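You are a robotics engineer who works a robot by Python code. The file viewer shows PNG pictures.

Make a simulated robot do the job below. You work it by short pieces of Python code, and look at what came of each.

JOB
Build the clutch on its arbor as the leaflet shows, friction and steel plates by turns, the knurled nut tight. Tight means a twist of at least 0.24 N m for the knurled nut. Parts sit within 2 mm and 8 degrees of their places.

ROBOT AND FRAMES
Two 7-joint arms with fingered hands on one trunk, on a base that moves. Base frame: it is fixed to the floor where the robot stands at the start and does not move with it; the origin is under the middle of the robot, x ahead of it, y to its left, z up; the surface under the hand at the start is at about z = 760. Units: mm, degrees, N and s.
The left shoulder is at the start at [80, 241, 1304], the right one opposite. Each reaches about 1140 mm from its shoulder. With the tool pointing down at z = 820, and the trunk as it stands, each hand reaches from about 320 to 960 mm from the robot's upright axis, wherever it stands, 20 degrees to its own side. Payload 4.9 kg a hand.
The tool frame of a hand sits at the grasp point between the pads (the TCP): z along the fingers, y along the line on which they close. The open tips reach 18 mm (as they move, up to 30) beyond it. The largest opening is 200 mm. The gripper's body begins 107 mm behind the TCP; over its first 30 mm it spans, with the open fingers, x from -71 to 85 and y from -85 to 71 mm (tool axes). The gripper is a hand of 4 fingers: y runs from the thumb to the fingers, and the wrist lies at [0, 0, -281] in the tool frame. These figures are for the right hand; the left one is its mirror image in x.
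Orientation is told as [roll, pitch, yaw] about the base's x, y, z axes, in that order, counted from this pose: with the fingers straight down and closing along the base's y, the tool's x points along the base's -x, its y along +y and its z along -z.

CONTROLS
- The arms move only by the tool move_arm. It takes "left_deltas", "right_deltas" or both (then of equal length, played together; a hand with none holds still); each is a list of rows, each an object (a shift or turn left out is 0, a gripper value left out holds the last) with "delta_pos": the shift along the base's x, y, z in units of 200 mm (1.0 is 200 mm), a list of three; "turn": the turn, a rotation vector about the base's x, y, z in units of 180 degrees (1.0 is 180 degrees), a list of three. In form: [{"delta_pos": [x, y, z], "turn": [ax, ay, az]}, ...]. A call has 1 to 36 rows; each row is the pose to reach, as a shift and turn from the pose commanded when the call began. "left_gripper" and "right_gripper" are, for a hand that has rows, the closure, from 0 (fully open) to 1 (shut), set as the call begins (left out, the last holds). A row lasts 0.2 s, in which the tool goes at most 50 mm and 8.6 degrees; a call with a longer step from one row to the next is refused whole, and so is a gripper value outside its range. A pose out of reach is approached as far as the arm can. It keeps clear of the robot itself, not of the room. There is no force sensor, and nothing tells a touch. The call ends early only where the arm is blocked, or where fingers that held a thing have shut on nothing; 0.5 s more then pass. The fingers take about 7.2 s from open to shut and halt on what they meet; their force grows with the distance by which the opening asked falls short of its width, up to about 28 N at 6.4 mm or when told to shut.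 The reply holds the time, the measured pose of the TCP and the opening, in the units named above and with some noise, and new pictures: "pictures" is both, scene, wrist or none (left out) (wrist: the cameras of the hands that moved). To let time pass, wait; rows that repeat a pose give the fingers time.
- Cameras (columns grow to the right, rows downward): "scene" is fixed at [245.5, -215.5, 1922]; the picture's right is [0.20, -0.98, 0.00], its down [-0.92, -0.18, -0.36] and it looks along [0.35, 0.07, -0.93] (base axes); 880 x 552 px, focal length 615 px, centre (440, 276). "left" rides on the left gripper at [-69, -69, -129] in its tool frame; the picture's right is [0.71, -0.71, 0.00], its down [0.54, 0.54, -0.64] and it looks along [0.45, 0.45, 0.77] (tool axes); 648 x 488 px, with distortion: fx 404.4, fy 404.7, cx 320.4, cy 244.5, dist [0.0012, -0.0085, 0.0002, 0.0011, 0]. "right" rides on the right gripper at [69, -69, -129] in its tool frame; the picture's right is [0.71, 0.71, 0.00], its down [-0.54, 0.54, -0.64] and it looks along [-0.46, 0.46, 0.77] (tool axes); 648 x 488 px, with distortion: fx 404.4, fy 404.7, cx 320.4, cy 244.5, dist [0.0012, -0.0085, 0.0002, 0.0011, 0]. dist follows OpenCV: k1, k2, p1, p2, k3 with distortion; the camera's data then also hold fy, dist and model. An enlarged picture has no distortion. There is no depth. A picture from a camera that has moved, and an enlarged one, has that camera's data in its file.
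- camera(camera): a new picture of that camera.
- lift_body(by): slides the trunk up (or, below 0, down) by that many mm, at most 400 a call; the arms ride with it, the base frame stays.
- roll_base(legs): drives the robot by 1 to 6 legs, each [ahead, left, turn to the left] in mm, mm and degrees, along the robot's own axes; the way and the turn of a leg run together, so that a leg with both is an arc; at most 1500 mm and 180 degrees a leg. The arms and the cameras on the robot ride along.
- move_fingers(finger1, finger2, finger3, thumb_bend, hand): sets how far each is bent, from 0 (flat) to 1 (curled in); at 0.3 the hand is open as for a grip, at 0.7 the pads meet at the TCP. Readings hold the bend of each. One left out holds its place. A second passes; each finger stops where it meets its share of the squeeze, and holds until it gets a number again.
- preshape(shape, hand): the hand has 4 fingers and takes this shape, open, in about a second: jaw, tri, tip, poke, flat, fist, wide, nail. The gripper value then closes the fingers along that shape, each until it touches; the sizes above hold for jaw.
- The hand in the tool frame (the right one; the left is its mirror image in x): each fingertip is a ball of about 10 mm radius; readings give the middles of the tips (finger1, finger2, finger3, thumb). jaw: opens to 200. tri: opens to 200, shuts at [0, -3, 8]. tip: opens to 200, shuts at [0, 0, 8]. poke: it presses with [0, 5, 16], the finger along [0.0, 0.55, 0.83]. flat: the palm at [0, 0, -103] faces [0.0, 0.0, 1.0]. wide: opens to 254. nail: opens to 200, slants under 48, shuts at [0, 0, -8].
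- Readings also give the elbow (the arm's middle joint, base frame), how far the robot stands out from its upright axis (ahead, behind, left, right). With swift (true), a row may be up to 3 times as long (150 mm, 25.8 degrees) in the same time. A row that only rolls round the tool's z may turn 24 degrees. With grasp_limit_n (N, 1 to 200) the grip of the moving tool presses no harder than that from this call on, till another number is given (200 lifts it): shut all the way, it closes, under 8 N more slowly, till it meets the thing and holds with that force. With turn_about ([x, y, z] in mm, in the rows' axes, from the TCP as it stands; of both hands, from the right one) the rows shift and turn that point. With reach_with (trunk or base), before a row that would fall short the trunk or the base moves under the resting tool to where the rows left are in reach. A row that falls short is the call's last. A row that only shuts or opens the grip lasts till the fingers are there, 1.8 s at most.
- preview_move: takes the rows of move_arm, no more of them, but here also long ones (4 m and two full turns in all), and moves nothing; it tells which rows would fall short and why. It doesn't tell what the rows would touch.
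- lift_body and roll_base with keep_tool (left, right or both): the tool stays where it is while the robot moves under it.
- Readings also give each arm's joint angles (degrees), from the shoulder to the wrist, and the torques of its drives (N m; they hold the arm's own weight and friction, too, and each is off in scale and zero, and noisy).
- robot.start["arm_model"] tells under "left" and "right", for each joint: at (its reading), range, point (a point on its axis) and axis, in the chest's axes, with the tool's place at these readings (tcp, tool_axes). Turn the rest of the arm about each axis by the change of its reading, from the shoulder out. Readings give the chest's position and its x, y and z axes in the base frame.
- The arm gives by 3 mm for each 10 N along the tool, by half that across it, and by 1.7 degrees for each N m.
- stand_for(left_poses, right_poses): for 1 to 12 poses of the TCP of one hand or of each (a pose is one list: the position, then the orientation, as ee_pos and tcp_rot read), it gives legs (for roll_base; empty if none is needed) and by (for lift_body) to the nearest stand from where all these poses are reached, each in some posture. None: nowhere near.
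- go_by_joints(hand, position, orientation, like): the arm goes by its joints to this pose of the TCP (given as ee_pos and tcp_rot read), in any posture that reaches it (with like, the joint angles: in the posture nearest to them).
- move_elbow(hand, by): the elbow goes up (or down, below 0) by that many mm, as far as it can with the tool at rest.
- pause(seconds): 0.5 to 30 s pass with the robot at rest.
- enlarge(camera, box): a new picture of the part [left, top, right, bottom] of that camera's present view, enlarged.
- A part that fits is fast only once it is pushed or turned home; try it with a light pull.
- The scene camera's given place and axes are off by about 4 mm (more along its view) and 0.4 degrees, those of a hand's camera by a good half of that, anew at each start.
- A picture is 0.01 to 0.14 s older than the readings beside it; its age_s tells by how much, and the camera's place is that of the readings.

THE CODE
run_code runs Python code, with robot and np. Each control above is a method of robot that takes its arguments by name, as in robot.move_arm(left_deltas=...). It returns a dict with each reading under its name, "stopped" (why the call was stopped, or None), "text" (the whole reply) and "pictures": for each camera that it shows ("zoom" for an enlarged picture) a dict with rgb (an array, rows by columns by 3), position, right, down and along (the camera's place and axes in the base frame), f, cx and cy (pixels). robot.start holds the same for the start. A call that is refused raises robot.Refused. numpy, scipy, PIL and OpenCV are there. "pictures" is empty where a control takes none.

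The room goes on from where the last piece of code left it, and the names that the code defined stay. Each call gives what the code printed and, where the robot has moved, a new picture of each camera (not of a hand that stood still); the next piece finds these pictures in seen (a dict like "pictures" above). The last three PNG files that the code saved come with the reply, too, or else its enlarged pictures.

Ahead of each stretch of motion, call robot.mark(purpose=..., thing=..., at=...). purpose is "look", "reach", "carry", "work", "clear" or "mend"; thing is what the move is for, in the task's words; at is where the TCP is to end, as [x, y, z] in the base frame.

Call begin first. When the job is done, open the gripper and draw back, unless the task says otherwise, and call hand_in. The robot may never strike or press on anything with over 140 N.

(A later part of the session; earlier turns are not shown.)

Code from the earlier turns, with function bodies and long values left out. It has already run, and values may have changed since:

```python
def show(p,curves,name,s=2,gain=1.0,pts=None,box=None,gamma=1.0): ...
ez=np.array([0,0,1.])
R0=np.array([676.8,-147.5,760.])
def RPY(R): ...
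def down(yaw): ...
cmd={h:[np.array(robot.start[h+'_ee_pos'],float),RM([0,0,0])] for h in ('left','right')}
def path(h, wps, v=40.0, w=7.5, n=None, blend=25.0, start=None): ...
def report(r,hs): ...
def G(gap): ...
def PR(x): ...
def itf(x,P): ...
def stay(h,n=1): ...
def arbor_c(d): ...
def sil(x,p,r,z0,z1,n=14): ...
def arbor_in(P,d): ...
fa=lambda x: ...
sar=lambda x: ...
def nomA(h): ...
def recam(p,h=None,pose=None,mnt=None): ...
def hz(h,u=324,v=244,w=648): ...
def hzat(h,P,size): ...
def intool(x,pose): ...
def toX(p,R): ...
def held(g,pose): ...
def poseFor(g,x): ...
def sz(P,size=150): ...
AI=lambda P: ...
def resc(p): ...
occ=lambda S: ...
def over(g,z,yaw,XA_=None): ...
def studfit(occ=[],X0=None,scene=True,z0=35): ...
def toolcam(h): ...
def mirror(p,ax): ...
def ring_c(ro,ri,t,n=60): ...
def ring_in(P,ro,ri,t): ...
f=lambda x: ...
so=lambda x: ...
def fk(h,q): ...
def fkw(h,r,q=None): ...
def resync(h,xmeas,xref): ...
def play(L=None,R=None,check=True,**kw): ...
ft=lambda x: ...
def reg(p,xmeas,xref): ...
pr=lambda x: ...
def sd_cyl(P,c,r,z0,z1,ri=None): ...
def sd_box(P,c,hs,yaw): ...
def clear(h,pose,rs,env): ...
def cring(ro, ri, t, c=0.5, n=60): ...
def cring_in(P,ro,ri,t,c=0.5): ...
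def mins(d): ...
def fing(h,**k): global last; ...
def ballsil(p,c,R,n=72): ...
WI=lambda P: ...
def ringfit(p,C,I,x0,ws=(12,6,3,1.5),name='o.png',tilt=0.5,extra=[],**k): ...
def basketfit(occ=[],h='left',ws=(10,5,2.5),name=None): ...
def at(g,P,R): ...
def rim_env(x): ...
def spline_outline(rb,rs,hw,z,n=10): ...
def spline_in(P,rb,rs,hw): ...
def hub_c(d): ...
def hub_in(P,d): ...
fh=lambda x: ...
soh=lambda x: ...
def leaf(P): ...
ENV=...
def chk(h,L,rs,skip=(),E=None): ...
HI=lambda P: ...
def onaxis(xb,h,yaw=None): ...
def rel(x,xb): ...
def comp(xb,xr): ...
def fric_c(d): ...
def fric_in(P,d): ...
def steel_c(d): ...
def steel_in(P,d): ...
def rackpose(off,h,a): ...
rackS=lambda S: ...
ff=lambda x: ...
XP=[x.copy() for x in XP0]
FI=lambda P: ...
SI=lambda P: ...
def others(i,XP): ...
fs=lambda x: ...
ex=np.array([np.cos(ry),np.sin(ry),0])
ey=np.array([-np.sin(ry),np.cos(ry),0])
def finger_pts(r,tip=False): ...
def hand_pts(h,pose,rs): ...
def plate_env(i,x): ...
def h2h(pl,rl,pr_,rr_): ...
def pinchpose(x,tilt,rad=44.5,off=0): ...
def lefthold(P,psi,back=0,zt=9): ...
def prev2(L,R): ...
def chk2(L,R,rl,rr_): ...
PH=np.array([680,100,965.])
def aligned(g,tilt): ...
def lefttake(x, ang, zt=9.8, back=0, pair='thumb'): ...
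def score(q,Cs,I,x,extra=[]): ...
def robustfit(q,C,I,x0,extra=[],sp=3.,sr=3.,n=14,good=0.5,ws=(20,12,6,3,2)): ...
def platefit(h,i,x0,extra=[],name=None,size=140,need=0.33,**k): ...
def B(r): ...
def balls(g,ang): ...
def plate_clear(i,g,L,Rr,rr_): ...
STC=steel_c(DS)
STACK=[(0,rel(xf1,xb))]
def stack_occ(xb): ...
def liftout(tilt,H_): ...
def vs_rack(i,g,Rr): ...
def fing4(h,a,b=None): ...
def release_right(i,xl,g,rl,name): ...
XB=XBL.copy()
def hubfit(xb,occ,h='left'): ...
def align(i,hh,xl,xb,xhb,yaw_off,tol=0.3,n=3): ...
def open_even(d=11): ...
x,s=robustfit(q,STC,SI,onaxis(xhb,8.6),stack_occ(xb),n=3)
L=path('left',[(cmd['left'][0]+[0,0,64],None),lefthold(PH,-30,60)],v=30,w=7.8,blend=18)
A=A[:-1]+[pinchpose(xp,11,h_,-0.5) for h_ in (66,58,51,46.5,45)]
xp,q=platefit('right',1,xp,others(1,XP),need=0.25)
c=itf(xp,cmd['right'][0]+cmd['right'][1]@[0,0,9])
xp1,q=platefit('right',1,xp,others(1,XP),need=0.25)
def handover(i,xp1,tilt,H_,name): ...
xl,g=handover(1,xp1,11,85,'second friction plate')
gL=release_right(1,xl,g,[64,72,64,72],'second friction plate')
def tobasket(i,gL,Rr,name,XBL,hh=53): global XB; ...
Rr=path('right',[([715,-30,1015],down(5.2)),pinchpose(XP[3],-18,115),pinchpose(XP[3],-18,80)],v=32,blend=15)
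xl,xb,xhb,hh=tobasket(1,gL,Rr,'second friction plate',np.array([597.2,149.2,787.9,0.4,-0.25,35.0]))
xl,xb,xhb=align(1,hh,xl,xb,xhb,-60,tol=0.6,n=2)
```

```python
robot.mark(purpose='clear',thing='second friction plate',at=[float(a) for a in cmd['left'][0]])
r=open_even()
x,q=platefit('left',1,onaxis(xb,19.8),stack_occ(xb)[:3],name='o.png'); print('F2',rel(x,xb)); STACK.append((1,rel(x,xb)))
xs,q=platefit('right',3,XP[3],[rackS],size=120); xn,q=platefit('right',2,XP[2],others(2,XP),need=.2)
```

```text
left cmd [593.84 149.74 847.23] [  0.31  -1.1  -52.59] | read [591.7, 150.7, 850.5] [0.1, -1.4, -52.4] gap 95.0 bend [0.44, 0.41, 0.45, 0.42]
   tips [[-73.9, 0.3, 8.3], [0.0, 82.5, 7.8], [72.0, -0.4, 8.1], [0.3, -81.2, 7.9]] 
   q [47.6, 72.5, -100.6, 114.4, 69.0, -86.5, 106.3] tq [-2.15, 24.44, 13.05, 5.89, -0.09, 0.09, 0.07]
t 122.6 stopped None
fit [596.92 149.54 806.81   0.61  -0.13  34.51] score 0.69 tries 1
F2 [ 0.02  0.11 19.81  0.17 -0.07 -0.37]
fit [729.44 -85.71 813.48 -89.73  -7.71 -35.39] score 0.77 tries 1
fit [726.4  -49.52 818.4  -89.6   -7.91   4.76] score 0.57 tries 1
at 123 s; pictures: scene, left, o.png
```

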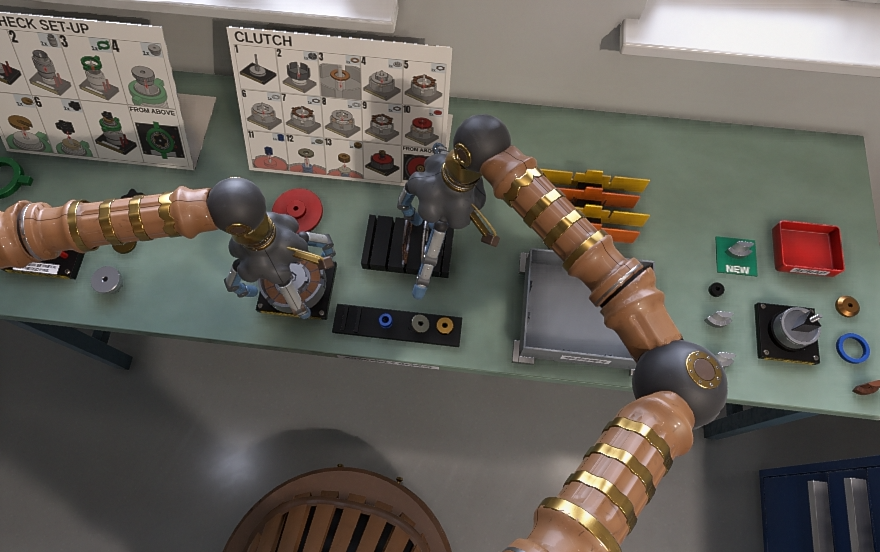

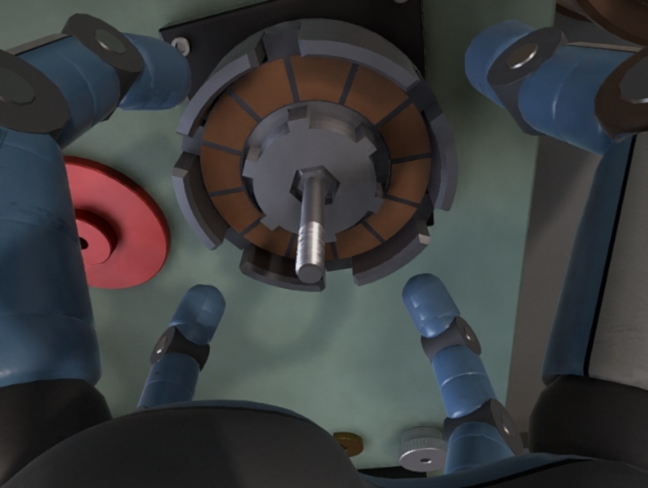

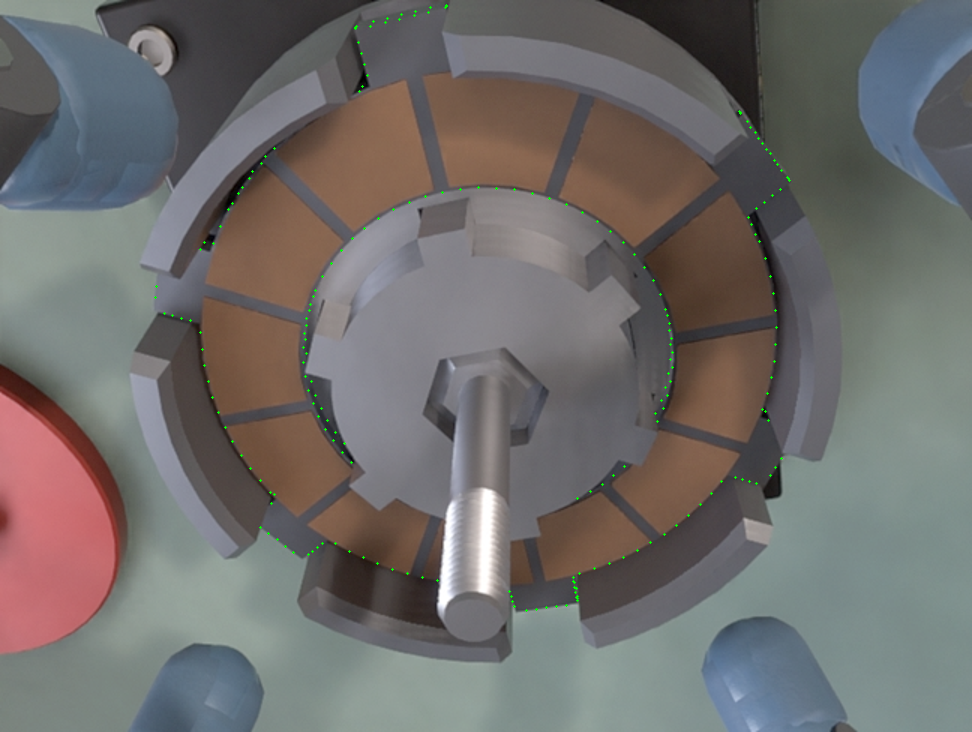

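```python
XP[2]=xn
L=path('left',[(cmd['left'][0]+[0,0,64],None),lefthold(PH,-40.5,60)],v=30,w=7.8,blend=18)
A=path('right',[pinchpose(xs,-17,58,-0.5),pinchpose(xs,-17,43.5,-0.5)],v=8,blend=3); Rr=stay('right',len(L)-len(A))+A
assert chk('left',L[1:],[78]*4)>5 and chk2(L,Rr,[79]*4,[146,17,146,17])>10
assert chk('right',A,[146,16,146,16],E={'own':plate_env(3,xs),'nb':plate_env(2,xn),'leaf':leaf})>1
robot.mark(purpose='reach',thing='second steel plate',at=[float(a) for a in Rr[-1][0]])
r=play(L=L,R=Rr,lg=G(128),quiet=True)
xs,q=platefit('right',3,xs,[rackS],size=120); c=itf(xs,cmd['right'][0]+cmd['right'][1]@[0,0,9]); print('pinch point in plate frame',c)
assert abs(c[2])<2.2 and 41<np.hypot(c[0],c[1])<46
r=play(R=stay('right'),rg=1.0)
xs1,q=platefit('right',3,xs,[rackS],size=120,name='o.png')
```

```text
clear {'basket': 47.0, 'stud': 16.3, 'rack': 38.5}
hand to hand 113.3
clear {'own': 2.9, 'nb': 2.6, 'leaf': 19.9}
fit [730.19 -86.17 812.99 -89.73  -7.65 -35.4 ] score 0.62 tries 1
pinch point in plate frame [ 27.9  -34.02  -0.02]
right cmd [729.72 -88.83 865.59] [17.   0.   5.2] | read [726.3, -85.8, 868.5] [16.7, 0.1, 5.4] gap 1.0 bend [0.16, 0.71, 0.16, 0.69]
   tips [[130.3, 0.4, -1.9], [-0.8, 8.2, 7.7], [-129.8, -0.6, -2.4], [-0.1, -9.0, 7.3]] 
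   q [37.5, 70.5, -89.9, 88.7, -97.7, 77.6, 134.6] tq [-0.98, 37.79, 19.75, 2.05, 0.92, -0.5, 0.47]
t 127.6 stopped None
fit [730.12 -87.33 814.58 -87.94  -7.09 -35.75] score 0.67 tries 1
at 128 s; pictures: scene, right, left, o.png
```

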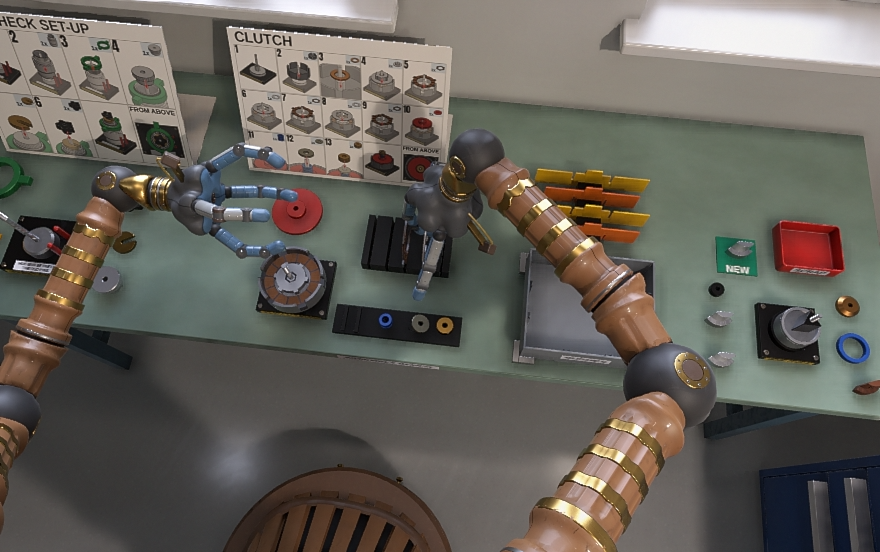

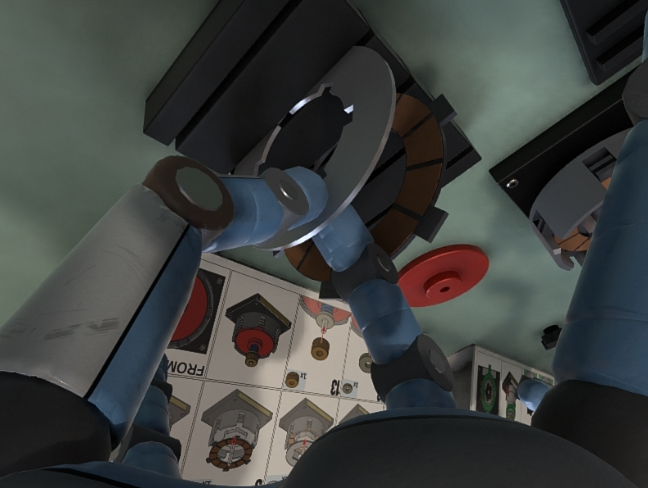

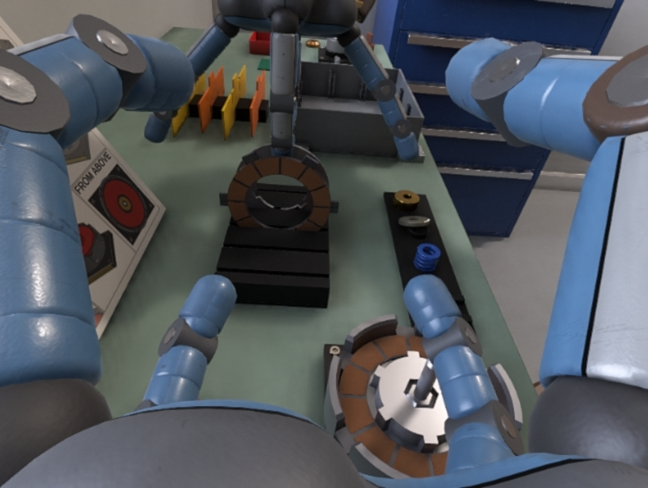

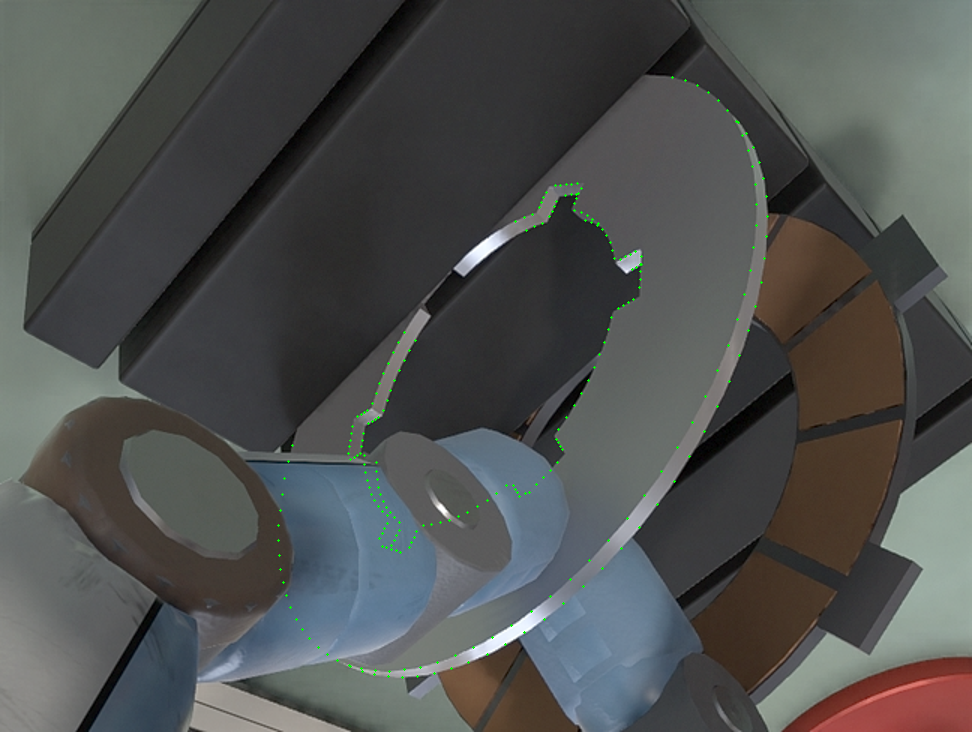

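```python
assert chk('right',liftout(-17,140)[:6],[130,11.4,130,11.4],E={'nb':plate_env(2,xn)})>1
xl,g=handover(3,xs1,-17,140,'second steel plate')
```

```text
clear {'nb': 5.8}
to other plates 35.82415975738101
hand to hand 32.8
fit [681.03  96.2  967.37 -91.7   -5.8  -37.01] score 0.64 tries 1
fit [679.9   96.86 969.49 -91.3   -5.77 -36.87] score 0.75 tries 1
[-91.95 -40.47   4.88]
hand to hand 24.9
clear {'stud': 13.0, 'rack': 57.3}
clear {'plate': 10.6}
fit [679.64  97.73 969.89 -91.3   -5.95 -36.73] score 0.75 tries 1
in left tool [-1.02 -0.86  8.32] [ 0. -0. -1.]
left cmd [678.9  105.99 968.36] [-91.95 -40.47   4.88] | read [678.7, 108.3, 970.0] [-92.2, -40.5, 5.3] gap 70.2 bend [0.5, 0.5, 0.49, 0.5]
   tips [[-60.6, -0.9, 7.8], [0.0, 60.5, 9.2], [60.7, 0.1, 8.8], [0.4, -59.7, 7.6]] 
   q [61.2, 36.2, -73.6, 86.7, 124.3, -72.6, 56.0] tq [-2.45, 21.59, 8.34, 11.78, 1.68, 0.25, 0.08]
t 134.4 stopped None
fit [679.93  97.48 969.05 -92.05  -7.06 -36.37] score 0.74 tries 1
in left tool [-0.67 -0.04  8.57] [ 0.02  0.   -1.  ]
ball in plate frame [60.81 -0.94 -1.93]
ball in plate frame [-0.13 60.14 -1.99]
ball in plate frame [-60.49  -0.58  -0.53]
ball in plate frame [  0.13 -60.06  -0.66]
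at 134 s; pictures: scene, right, left, o.png
```

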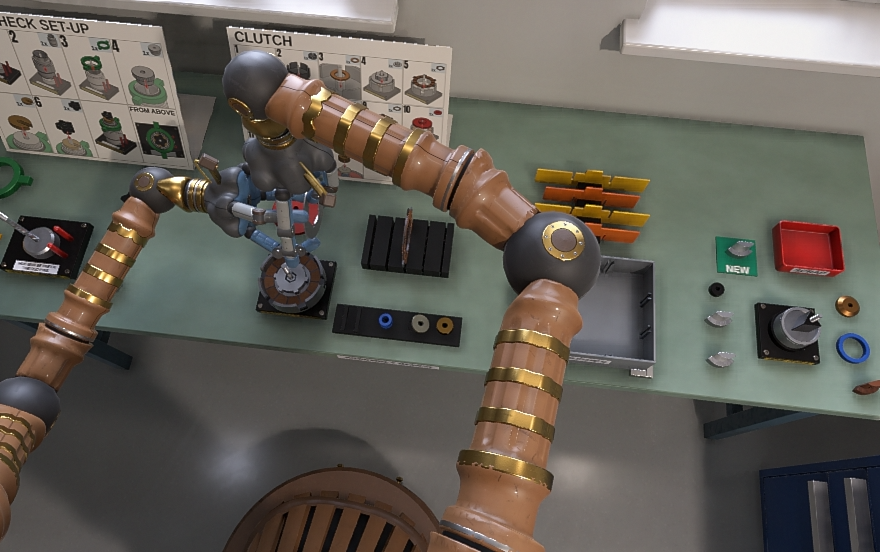

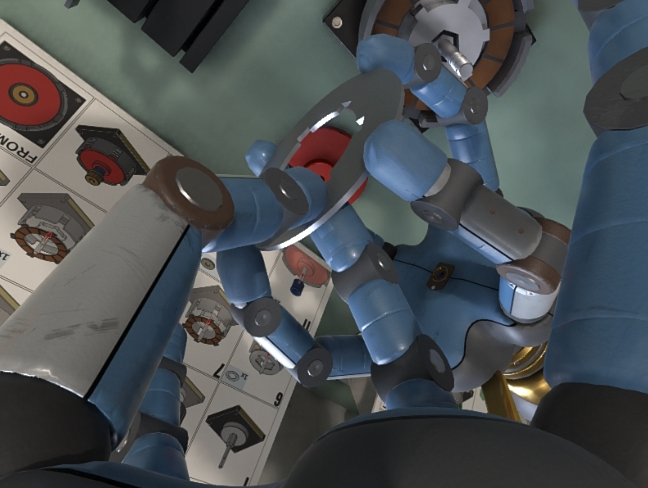

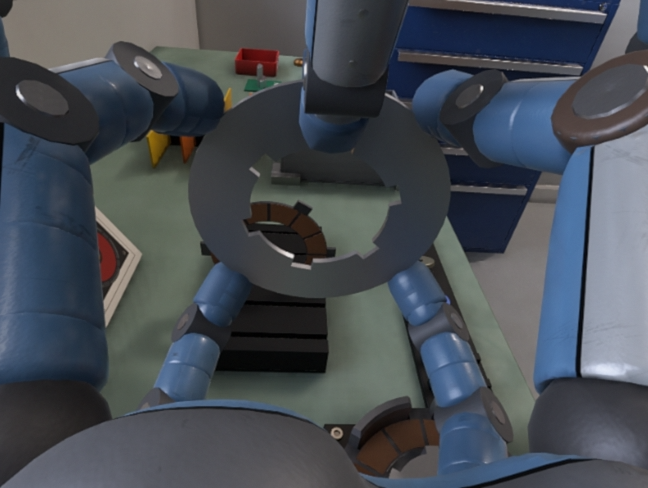

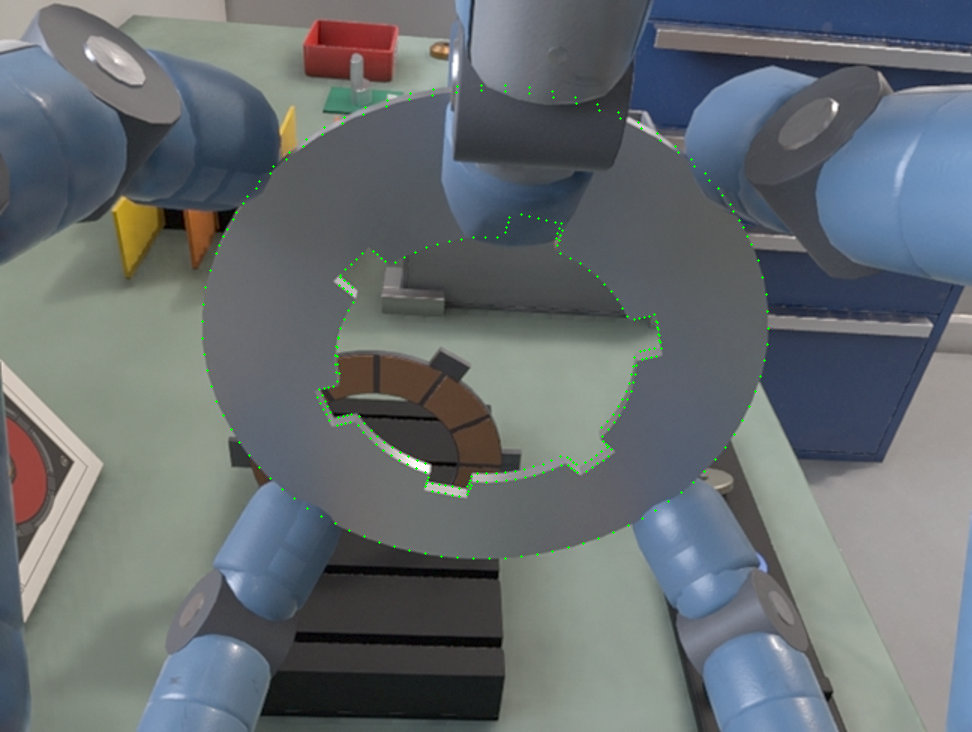

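```python
r=robot.pause(seconds=0.6); last=r; report(r,['left'])
```

```text
left cmd [678.9  105.99 968.36] [-91.95 -40.47   4.88] | read [678.8, 108.3, 969.8] [-92.2, -40.3, 5.0] gap 70.1 bend [0.5, 0.5, 0.49, 0.5]
   tips [[-60.6, -0.9, 7.8], [0.8, 59.8, 9.1], [60.7, 0.1, 8.8], [0.4, -59.7, 7.6]] 
   q [61.2, 36.2, -73.6, 86.7, 124.3, -72.6, 56.0] tq [-1.91, 21.41, 8.52, 12.16, 1.85, 0.15, 0.09]
t 135.0 stopped None
at 135 s; pictures: scene
```

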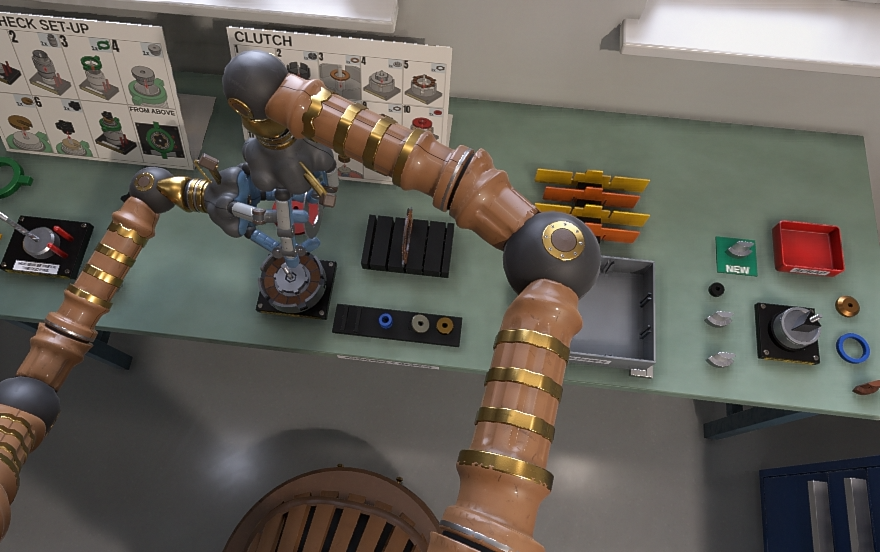

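```python
gL=release_right(3,xl,g,[63]*4,'second steel plate')
Rr=path('right',[([712,-30,1020],down(5.2)),pinchpose(XP[2],0,115),pinchpose(XP[2],0,80)],v=32,blend=15)
xl,xb,xhb,hh=tobasket(3,gL,Rr,'second steel plate',np.array([597.8,150.7,787.8,0.35,-0.12,35.05]),54)
xl,xb,xhb=align(3,hh,xl,xb,xhb,-60,tol=0.3,n=3)
show(hz('left'),[],'o.png',s=1); print(last['left_fingertips'])
```

```text
hand to hand 23.7
fit [679.75  97.63 969.21 -92.06  -7.31 -36.35] score 0.8 tries 1
in left tool [-0.65 -0.27  8.42] [ 0.02  0.   -1.  ] [[-59.8, -0.2, 8.1], [0.8, 59.8, 9.1], [60.7, 0.1, 8.8], [0.4, -59.7, 7.6]]
[  0.43   1.3  -24.56]
hand to hand 27.9
clear {'basket': 2.4, 'stud': 15.7, 'base': 54.2, 'tray': 51.7}
plate clear {'stud': 23.3, 'basket': 13.7, 'rack': 70.5, 'right': 6.1}
clear {'leaf': 31.4}
fit [597.73 150.19 841.5    0.3   -0.08 -25.01] score 0.81 tries 1
in left tool [-0.77 -0.42  8.71] [ 0.02  0.   -1.  ]
basket [597.13 150.42 787.08   0.48  -0.14  35.2 ] hub shift [-0.05  0.06 -0.06]
error [  0.34  -0.66  46.32  -0.11   0.15 -60.15]
release height 50.0
fit [597.02 150.17 837.05   1.01   0.07 -24.89] score 0.82 tries 1
basket [597.62 149.76 787.27   0.2   -0.22  34.91] hub shift [-0.05  0.07 -0.08]
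error [ -0.39   0.28  41.68   0.83  -0.23 -59.72]
fit [597.57 151.53 837.49  -0.13  -0.28 -24.91] score 0.82 tries 1
basket [597.34 150.14 787.59   0.03   0.11  35.15] hub shift [-0.04  0.07 -0.06]
error [  0.53   0.66  41.8   -0.36  -0.22 -60.  ]
fit [597.63 151.04 837.69  -0.03   0.13 -24.86] score 0.84 tries 1
basket [597.23 150.2  787.98   0.26  -0.13  35.16] hub shift [-0.04  0.06 -0.05]
error [  0.64   0.16  41.6   -0.09   0.38 -59.97]
[[-60.8, 1.5, 7.9], [0.2, 61.0, 8.1], [62.0, 0.8, 8.4], [-0.1, -59.3, 7.7]]
at 144 s; pictures: scene, right, left, o.png
```

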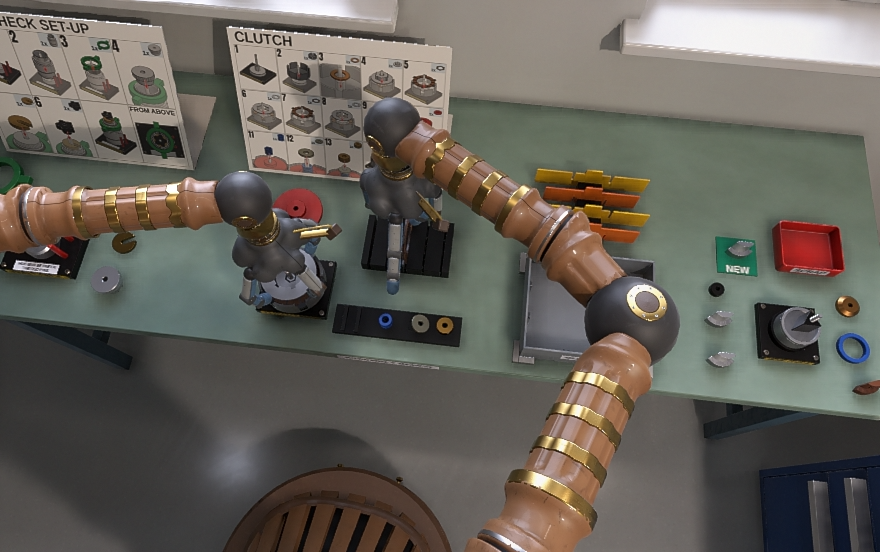

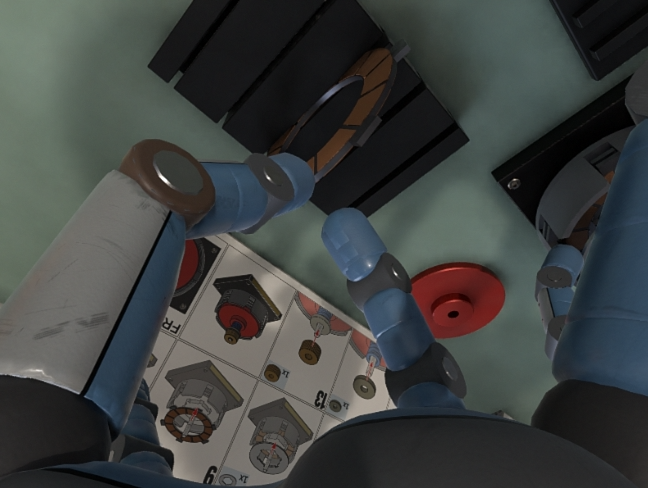

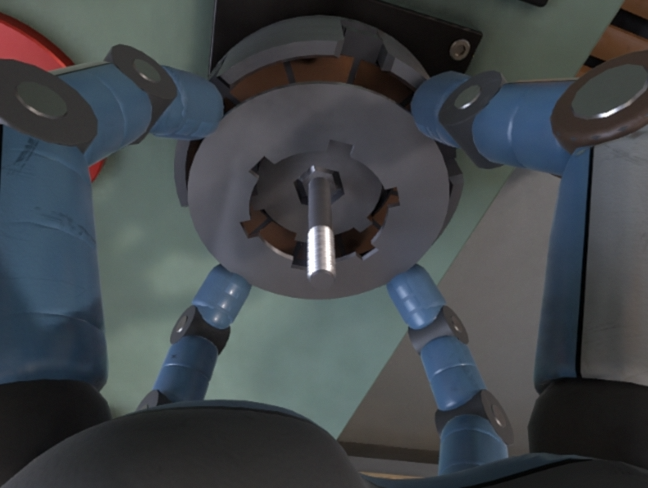

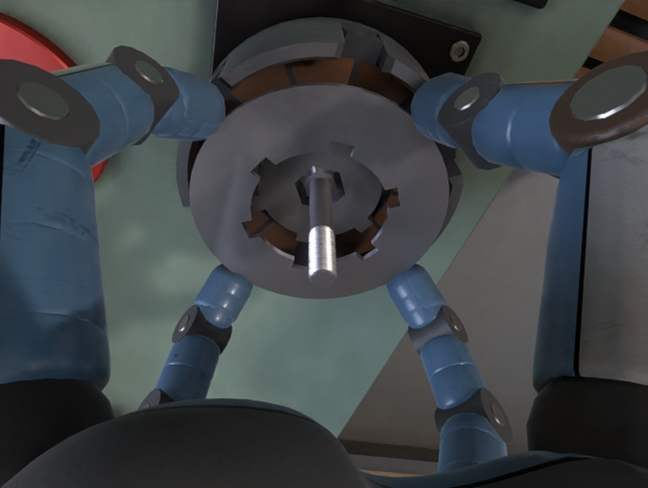

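```python
def nudge(i,xl,xb,xhb,dz=0):
    I=FI if i<3 else SI; gL=intool(xl,cmd['left']); ref=xhb if i>=3 else xb; e=rel(xl,ref)
    d=PR(ref)@[-e[0],-e[1],dz]
    play(L=[(cmd['left'][0]+d,cmd['left'][1])],quiet=True)
    xl,q=platefit('left',i,held(gL,cmd['left']),stack_occ(xb),size=125 if i>=3 else 140)
    xb,xhb=hubfit(xb,[lambda S:I(itf(xl,S))]); e=rel(xl,xhb if i>=3 else xb); print('error',e,'in tool',intool(xl,cmd['left'])[0],last['left_fingertips'])
    return xl,xb,xhb,e
xl,xb,xhb,e=nudge(3,xl,xb,xhb,1.3)
show(hz('left'),[],'o.png',s=.5)
```

```text
fit [592.84 145.09 844.91   0.56 -13.75 -24.65] score 0.13 tries 14
Traceback (most recent call last):
  File "code81", line 9, in <module>
    xl,xb,xhb,e=nudge(3,xl,xb,xhb,1.3)
                ~~~~~^^^^^^^^^^^^^^^^^
  File "code81", line 6, in nudge
    xl,q=platefit('left',i,held(gL,cmd['left']),stack_occ(xb),size=125 if i>=3 else 140)
         ~~~~~~~~^^^^^^^^^^^^^^^^^^^^^^^^^^^^^^^^^^^^^^^^^^^^^^^^^^^^^^^^^^^^^^^^^^^^^^^
  File "code58", line 22, in platefit
    assert s>=need,'poor fit'
           ^^^^^^^
AssertionError: poor fit
at 145 s; pictures: scene, left, bad.png
```

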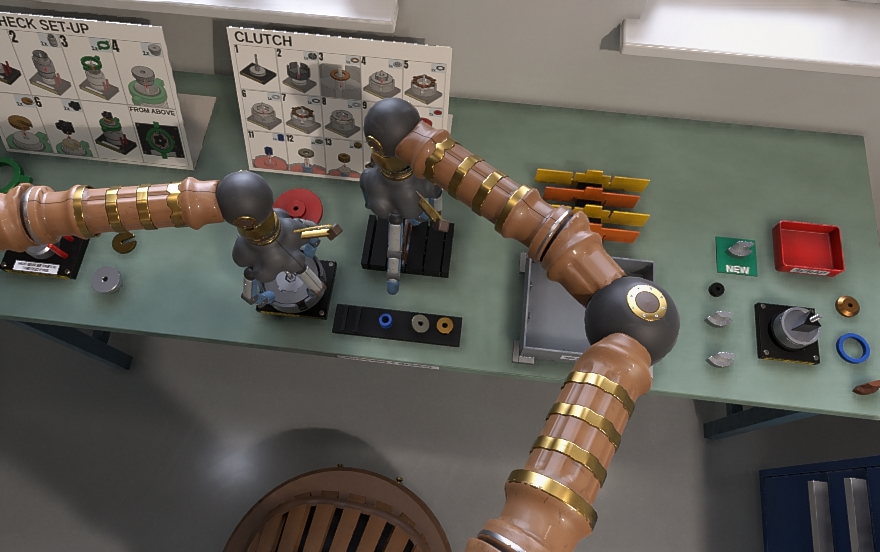

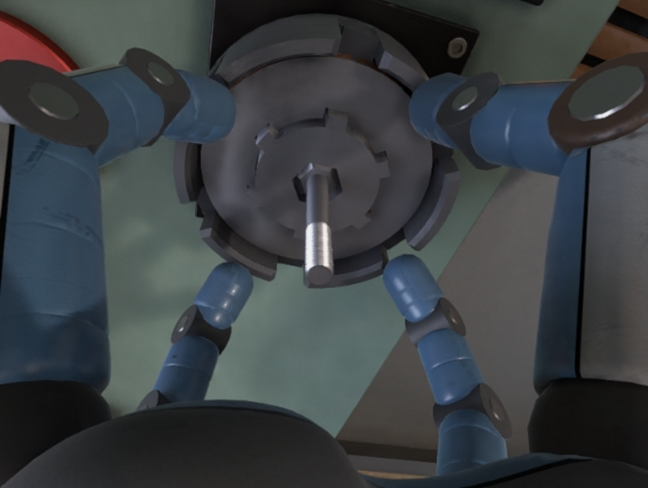

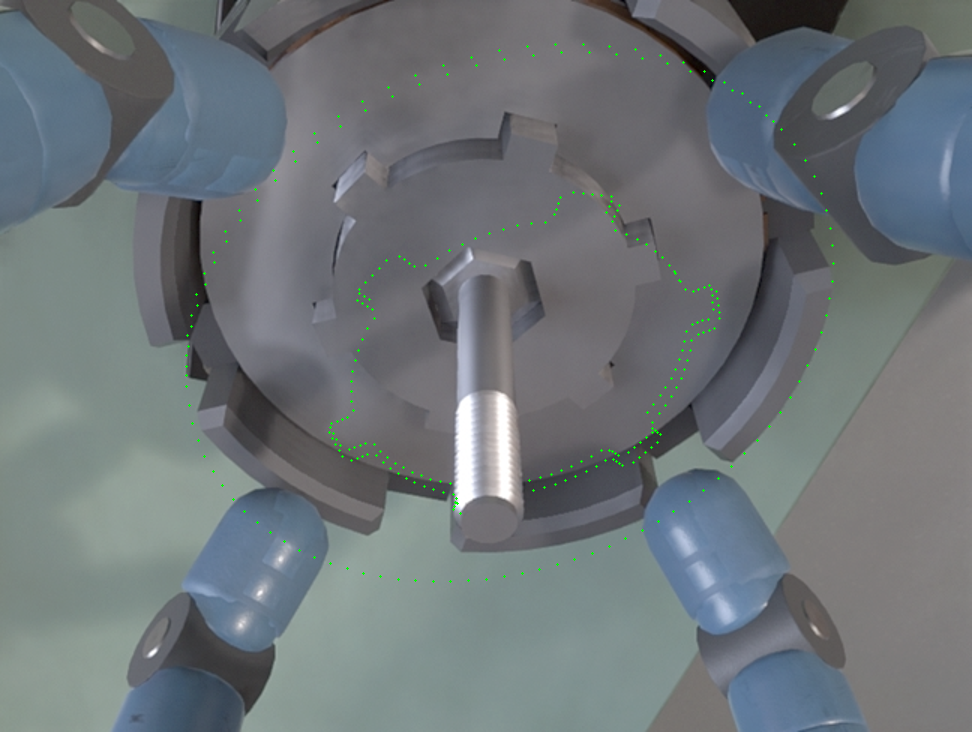

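```python
xb,xhb=hubfit(xb,[lambda S:SI(itf(onaxis(xb,22.8),S))])
x,q=platefit('left',3,onaxis(xhb,14.7),stack_occ(xb)[:3],name='o.png'); print('S2',rel(x,xb)); STACK.append((3,rel(x,xb)))
xp,q=platefit('right',2,XP[2],[rackS],need=.25)
```

```text
basket [597.66 149.86 787.09   0.18  -0.13  35.14] hub shift [-0.04  0.1  -0.02]
fit [597.83 150.35 810.88   0.19  -0.2   35.8 ] score 0.67 tries 1
S2 [ 0.51  0.34 23.79 -0.03 -0.07  0.66]
fit [726.75 -51.2  819.33 -89.72  -7.87   4.66] score 0.38 tries 14
at 145 s; pictures: o.png
```

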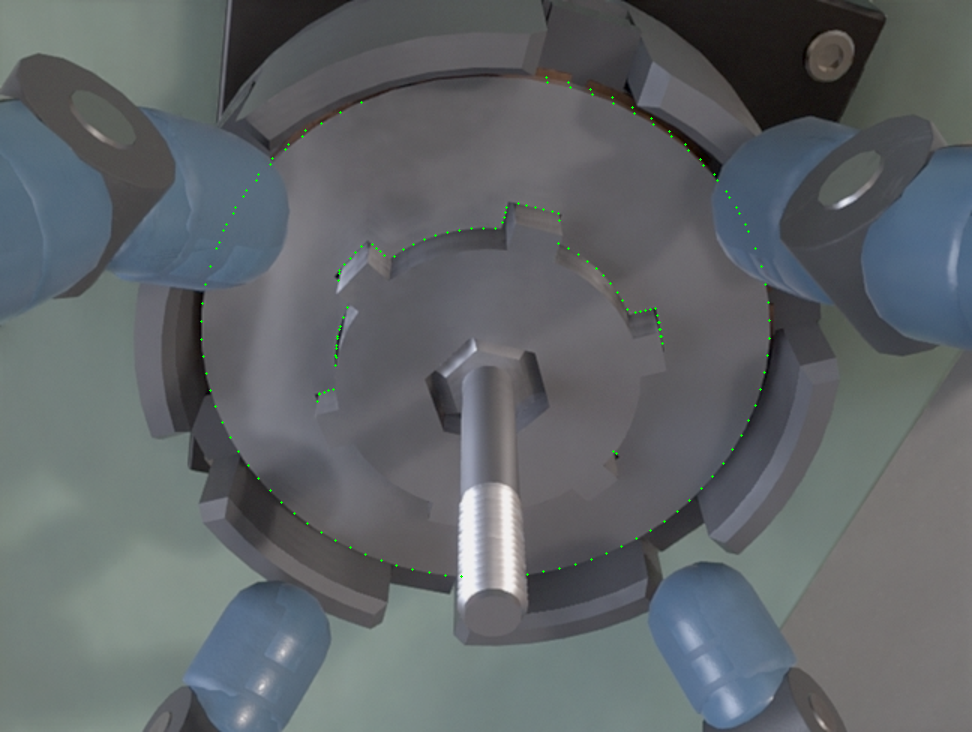

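```python
L=path('left',[(cmd['left'][0]+[0,0,64],None),lefthold(PH,-30,60)],v=30,w=7.8,blend=18)
A=path('right',[pinchpose(xp,0,58,0.2),pinchpose(xp,0,44,0.2)],v=9,blend=3); Rr=stay('right',len(L)-len(A))+A
assert chk('left',L[1:],[70]*4)>3 and chk('left',L[1:],[82]*4)>3 and chk2(L,Rr,[82]*4,[146,17,146,17])>10
assert chk('right',A,[146,16,146,16],E={'own':plate_env(2,xp),'leaf':leaf})>1
robot.mark(purpose='reach',thing='third friction plate',at=[float(a) for a in Rr[-1][0]])
r=play(L=L,R=Rr,lg=G(144),quiet=True)
xp,q=platefit('right',2,xp,[rackS],need=0.25); c=itf(xp,cmd['right'][0]+cmd['right'][1]@[0,0,9]); print('pinch point in plate frame',c)
assert abs(c[2])<2.2 and 42<np.hypot(c[0],c[1])<47.5
r=play(R=stay('right'),rg=1.0)
xp1,q=platefit('right',2,xp,[rackS],need=0.25)
xl,g=handover(2,xp1,0,85,'third friction plate')
```

```text
clear {'basket': 44.7, 'stud': 26.3}
clear {'basket': 47.3, 'stud': 25.2}
hand to hand 34.7
clear {'own': 3.4, 'leaf': 21.5}
fit [726.23 -51.33 818.15 -89.8   -7.89   4.7 ] score 0.58 tries 1
pinch point in plate frame [  0.77 -45.18   0.17]
right cmd [726.73 -51.   872.33] [0.  0.  5.2] | read [723.7, -48.3, 874.7] [0.0, 0.0, 5.3] gap 1.1 bend [0.14, 0.7, 0.13, 0.7]
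   tips [[132.2, 0.3, -3.0], [0.4, 9.2, 7.0], [-134.2, -0.9, -3.8], [-0.1, -8.7, 7.1]] 
   q [25.8, 76.7, -93.5, 86.8, -103.4, 85.7, 146.8] tq [-0.72, 40.25, 18.78, 0.68, 0.52, 0.17, 0.6]
t 149.6 stopped None
fit [726.41 -51.8  819.84 -89.21  -7.01   3.89] score 0.52 tries 1
to other plates 99
hand to hand 20.2
fit [679.73  99.17 965.31 -89.35  -6.83   3.81] score 0.58 tries 1
fit [679.42 100.06 967.75 -88.94  -6.99   3.96] score 0.68 tries 1
[-89.09 -30.53   4.03]
hand to hand 15.6
clear {'stud': 26.4, 'rack': 58.4}
clear {'plate': 9.3}
fit [679.07 100.51 967.74 -88.69  -7.     4.24] score 0.73 tries 1
in left tool [-0.61 -0.54  9.32] [-0. -0. -1.]
left cmd [678.09 109.79 967.09] [-89.09 -30.53   4.03] | read [676.1, 111.6, 969.7] [-89.6, -30.8, 4.5] gap 76.7 bend [0.49, 0.45, 0.49, 0.47]
   tips [[-61.6, 0.4, 8.0], [0.6, 71.7, 8.2], [61.1, 0.3, 7.9], [-0.6, -67.3, 8.8]] 
   q [63.3, 37.9, -76.6, 88.6, 124.0, -70.4, 66.6] tq [-1.61, 21.28, 8.79, 11.3, 1.31, 0.46, 0.14]
t 155.5 stopped None
fit [681.1  100.83 966.2  -88.77  -6.71   2.07] score 0.71 tries 1
in left tool [-1.59  1.83  9.19] [-0. -0. -1.]
ball in plate frame [  0.01 -60.94  -0.05]
ball in plate frame [69.4   3.38 -0.62]
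ball in plate frame [-3.78 61.7  -0.47]
ball in plate frame [-69.5   -2.    -1.01]
at 155 s; pictures: scene, right, left, o.png
```

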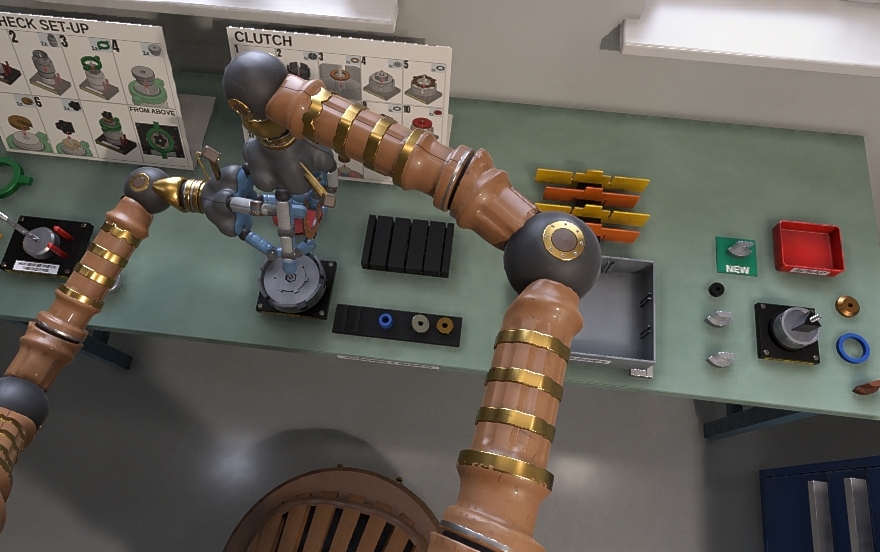

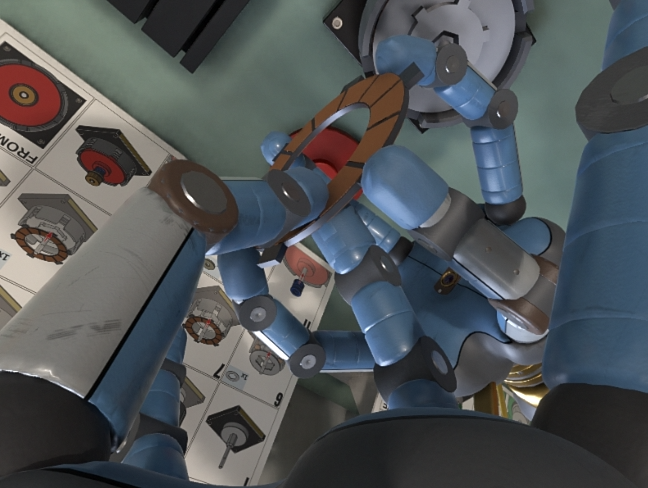

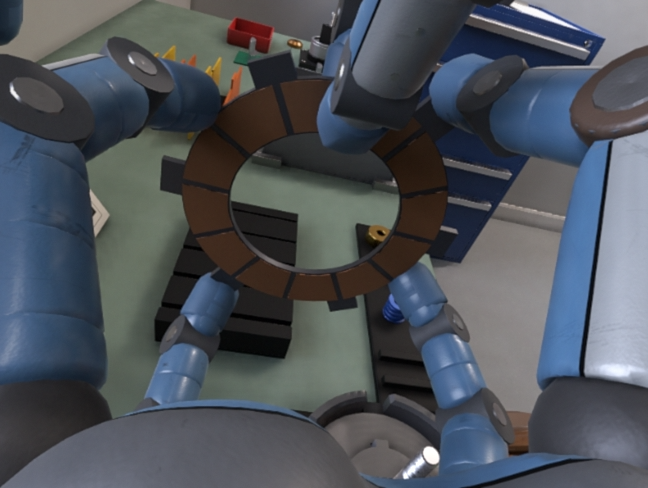

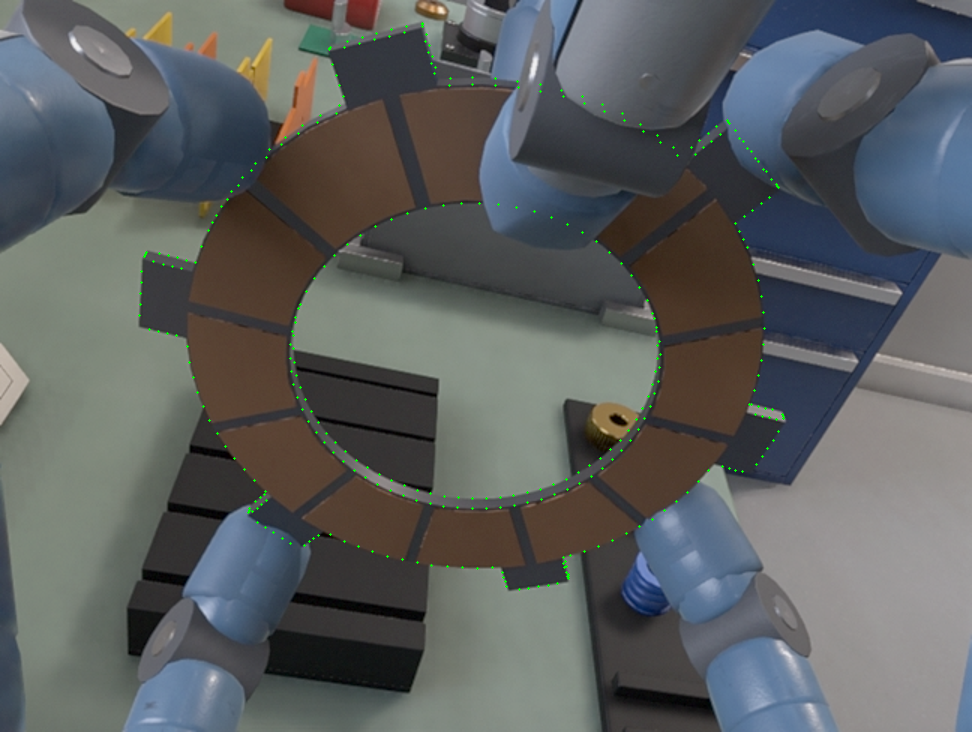

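```python
ENV['rack']=lambda P:sd_box(P,R0+ex*55+ey*92+ez*15,[57,89,16],5.0)
gL=release_right(2,xl,g,[64,72,64,72],'third friction plate')
Rr=path('right',[([690,-60,1052],down(5.2)),([690,-410,1055],down(25))],v=36,blend=15)
xl,xb,xhb,hh=tobasket(2,gL,Rr,'third friction plate',np.array([597.1,149.9,787.6,0.4,-0.2,34.95]),52.5)
e=rel(xl,xb)
if np.linalg.norm(e[:2])>0.6 or abs(e[5]+60)>0.4: xl,xb,xhb,e=nudge(2,xl,xb,xhb,min(0,51.5-e[2]))
assert np.linalg.norm(e[:2])<0.9 and abs(e[5]+60)<0.6
robot.mark(purpose='clear',thing='third friction plate',at=[float(a) for a in cmd['left'][0]])
r=open_even()
xb,xhb=hubfit(xb,[lambda S:FI(itf(onaxis(xb,27),S))])
x,q=platefit('left',2,onaxis(xb,26.8),stack_occ(xb)[:3],name='o.png'); print('F3',rel(x,xb)); STACK.append((2,rel(x,xb)))
```

```text
hand to hand 18.8
fit [681.16 100.91 965.05 -88.94  -6.67   2.43] score 0.75 tries 1
in left tool [-1.06  2.85  9.13] [-0.  0. -1.] [[-62.6, 1.1, 8.0], [0.7, 72.9, 8.0], [60.3, 0.0, 8.8], [0.0, -66.1, 8.2]]
[  0.48   0.02 -53.68]
hand to hand 18.2
clear {'basket': 2.8, 'stud': 21.4, 'base': 54.2, 'tray': 59.5}
plate clear {'stud': 26.2, 'basket': 11.3, 'rack': 89.9, 'right': 12.8}
clear {}
fit [596.88 149.48 840.02   0.32  -0.19 -24.95] score 0.67 tries 1
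in left tool [-1.09  2.78  9.2 ] [-0.  0. -1.]
basket [597.27 149.89 786.66   0.17  -0.4   35.  ] hub shift [-0.01  0.07 -0.11]
error [ -0.16  -0.2   53.37   0.24   0.09 -59.96]
release height 49.5
left cmd [593.93 148.66 849.2 ] [  0.48   0.02 -53.68] | read [591.8, 150.3, 852.2] [0.3, 0.0, -53.6] gap 93.5 bend [0.44, 0.4, 0.45, 0.43]
   tips [[-75.0, -0.8, 9.0], [0.6, 85.3, 8.4], [72.5, 0.5, 9.4], [-0.3, -78.1, 8.3]] 
   q [45.3, 78.3, -104.1, 113.6, 73.0, -82.1, 107.4] tq [-2.23, 25.61, 13.38, 5.07, -0.15, 0.07, 0.07]
t 163.9 stopped None
basket [597.31 149.96 786.44   0.22  -0.38  34.97] hub shift [-0.06  0.09 -0.06]
fit [597.19 150.46 813.     0.33  -0.43  35.12] score 0.66 tries 1
F3 [ 0.39  0.47 26.56  0.06 -0.1   0.15]
at 164 s; pictures: scene, right, left, o.png
```

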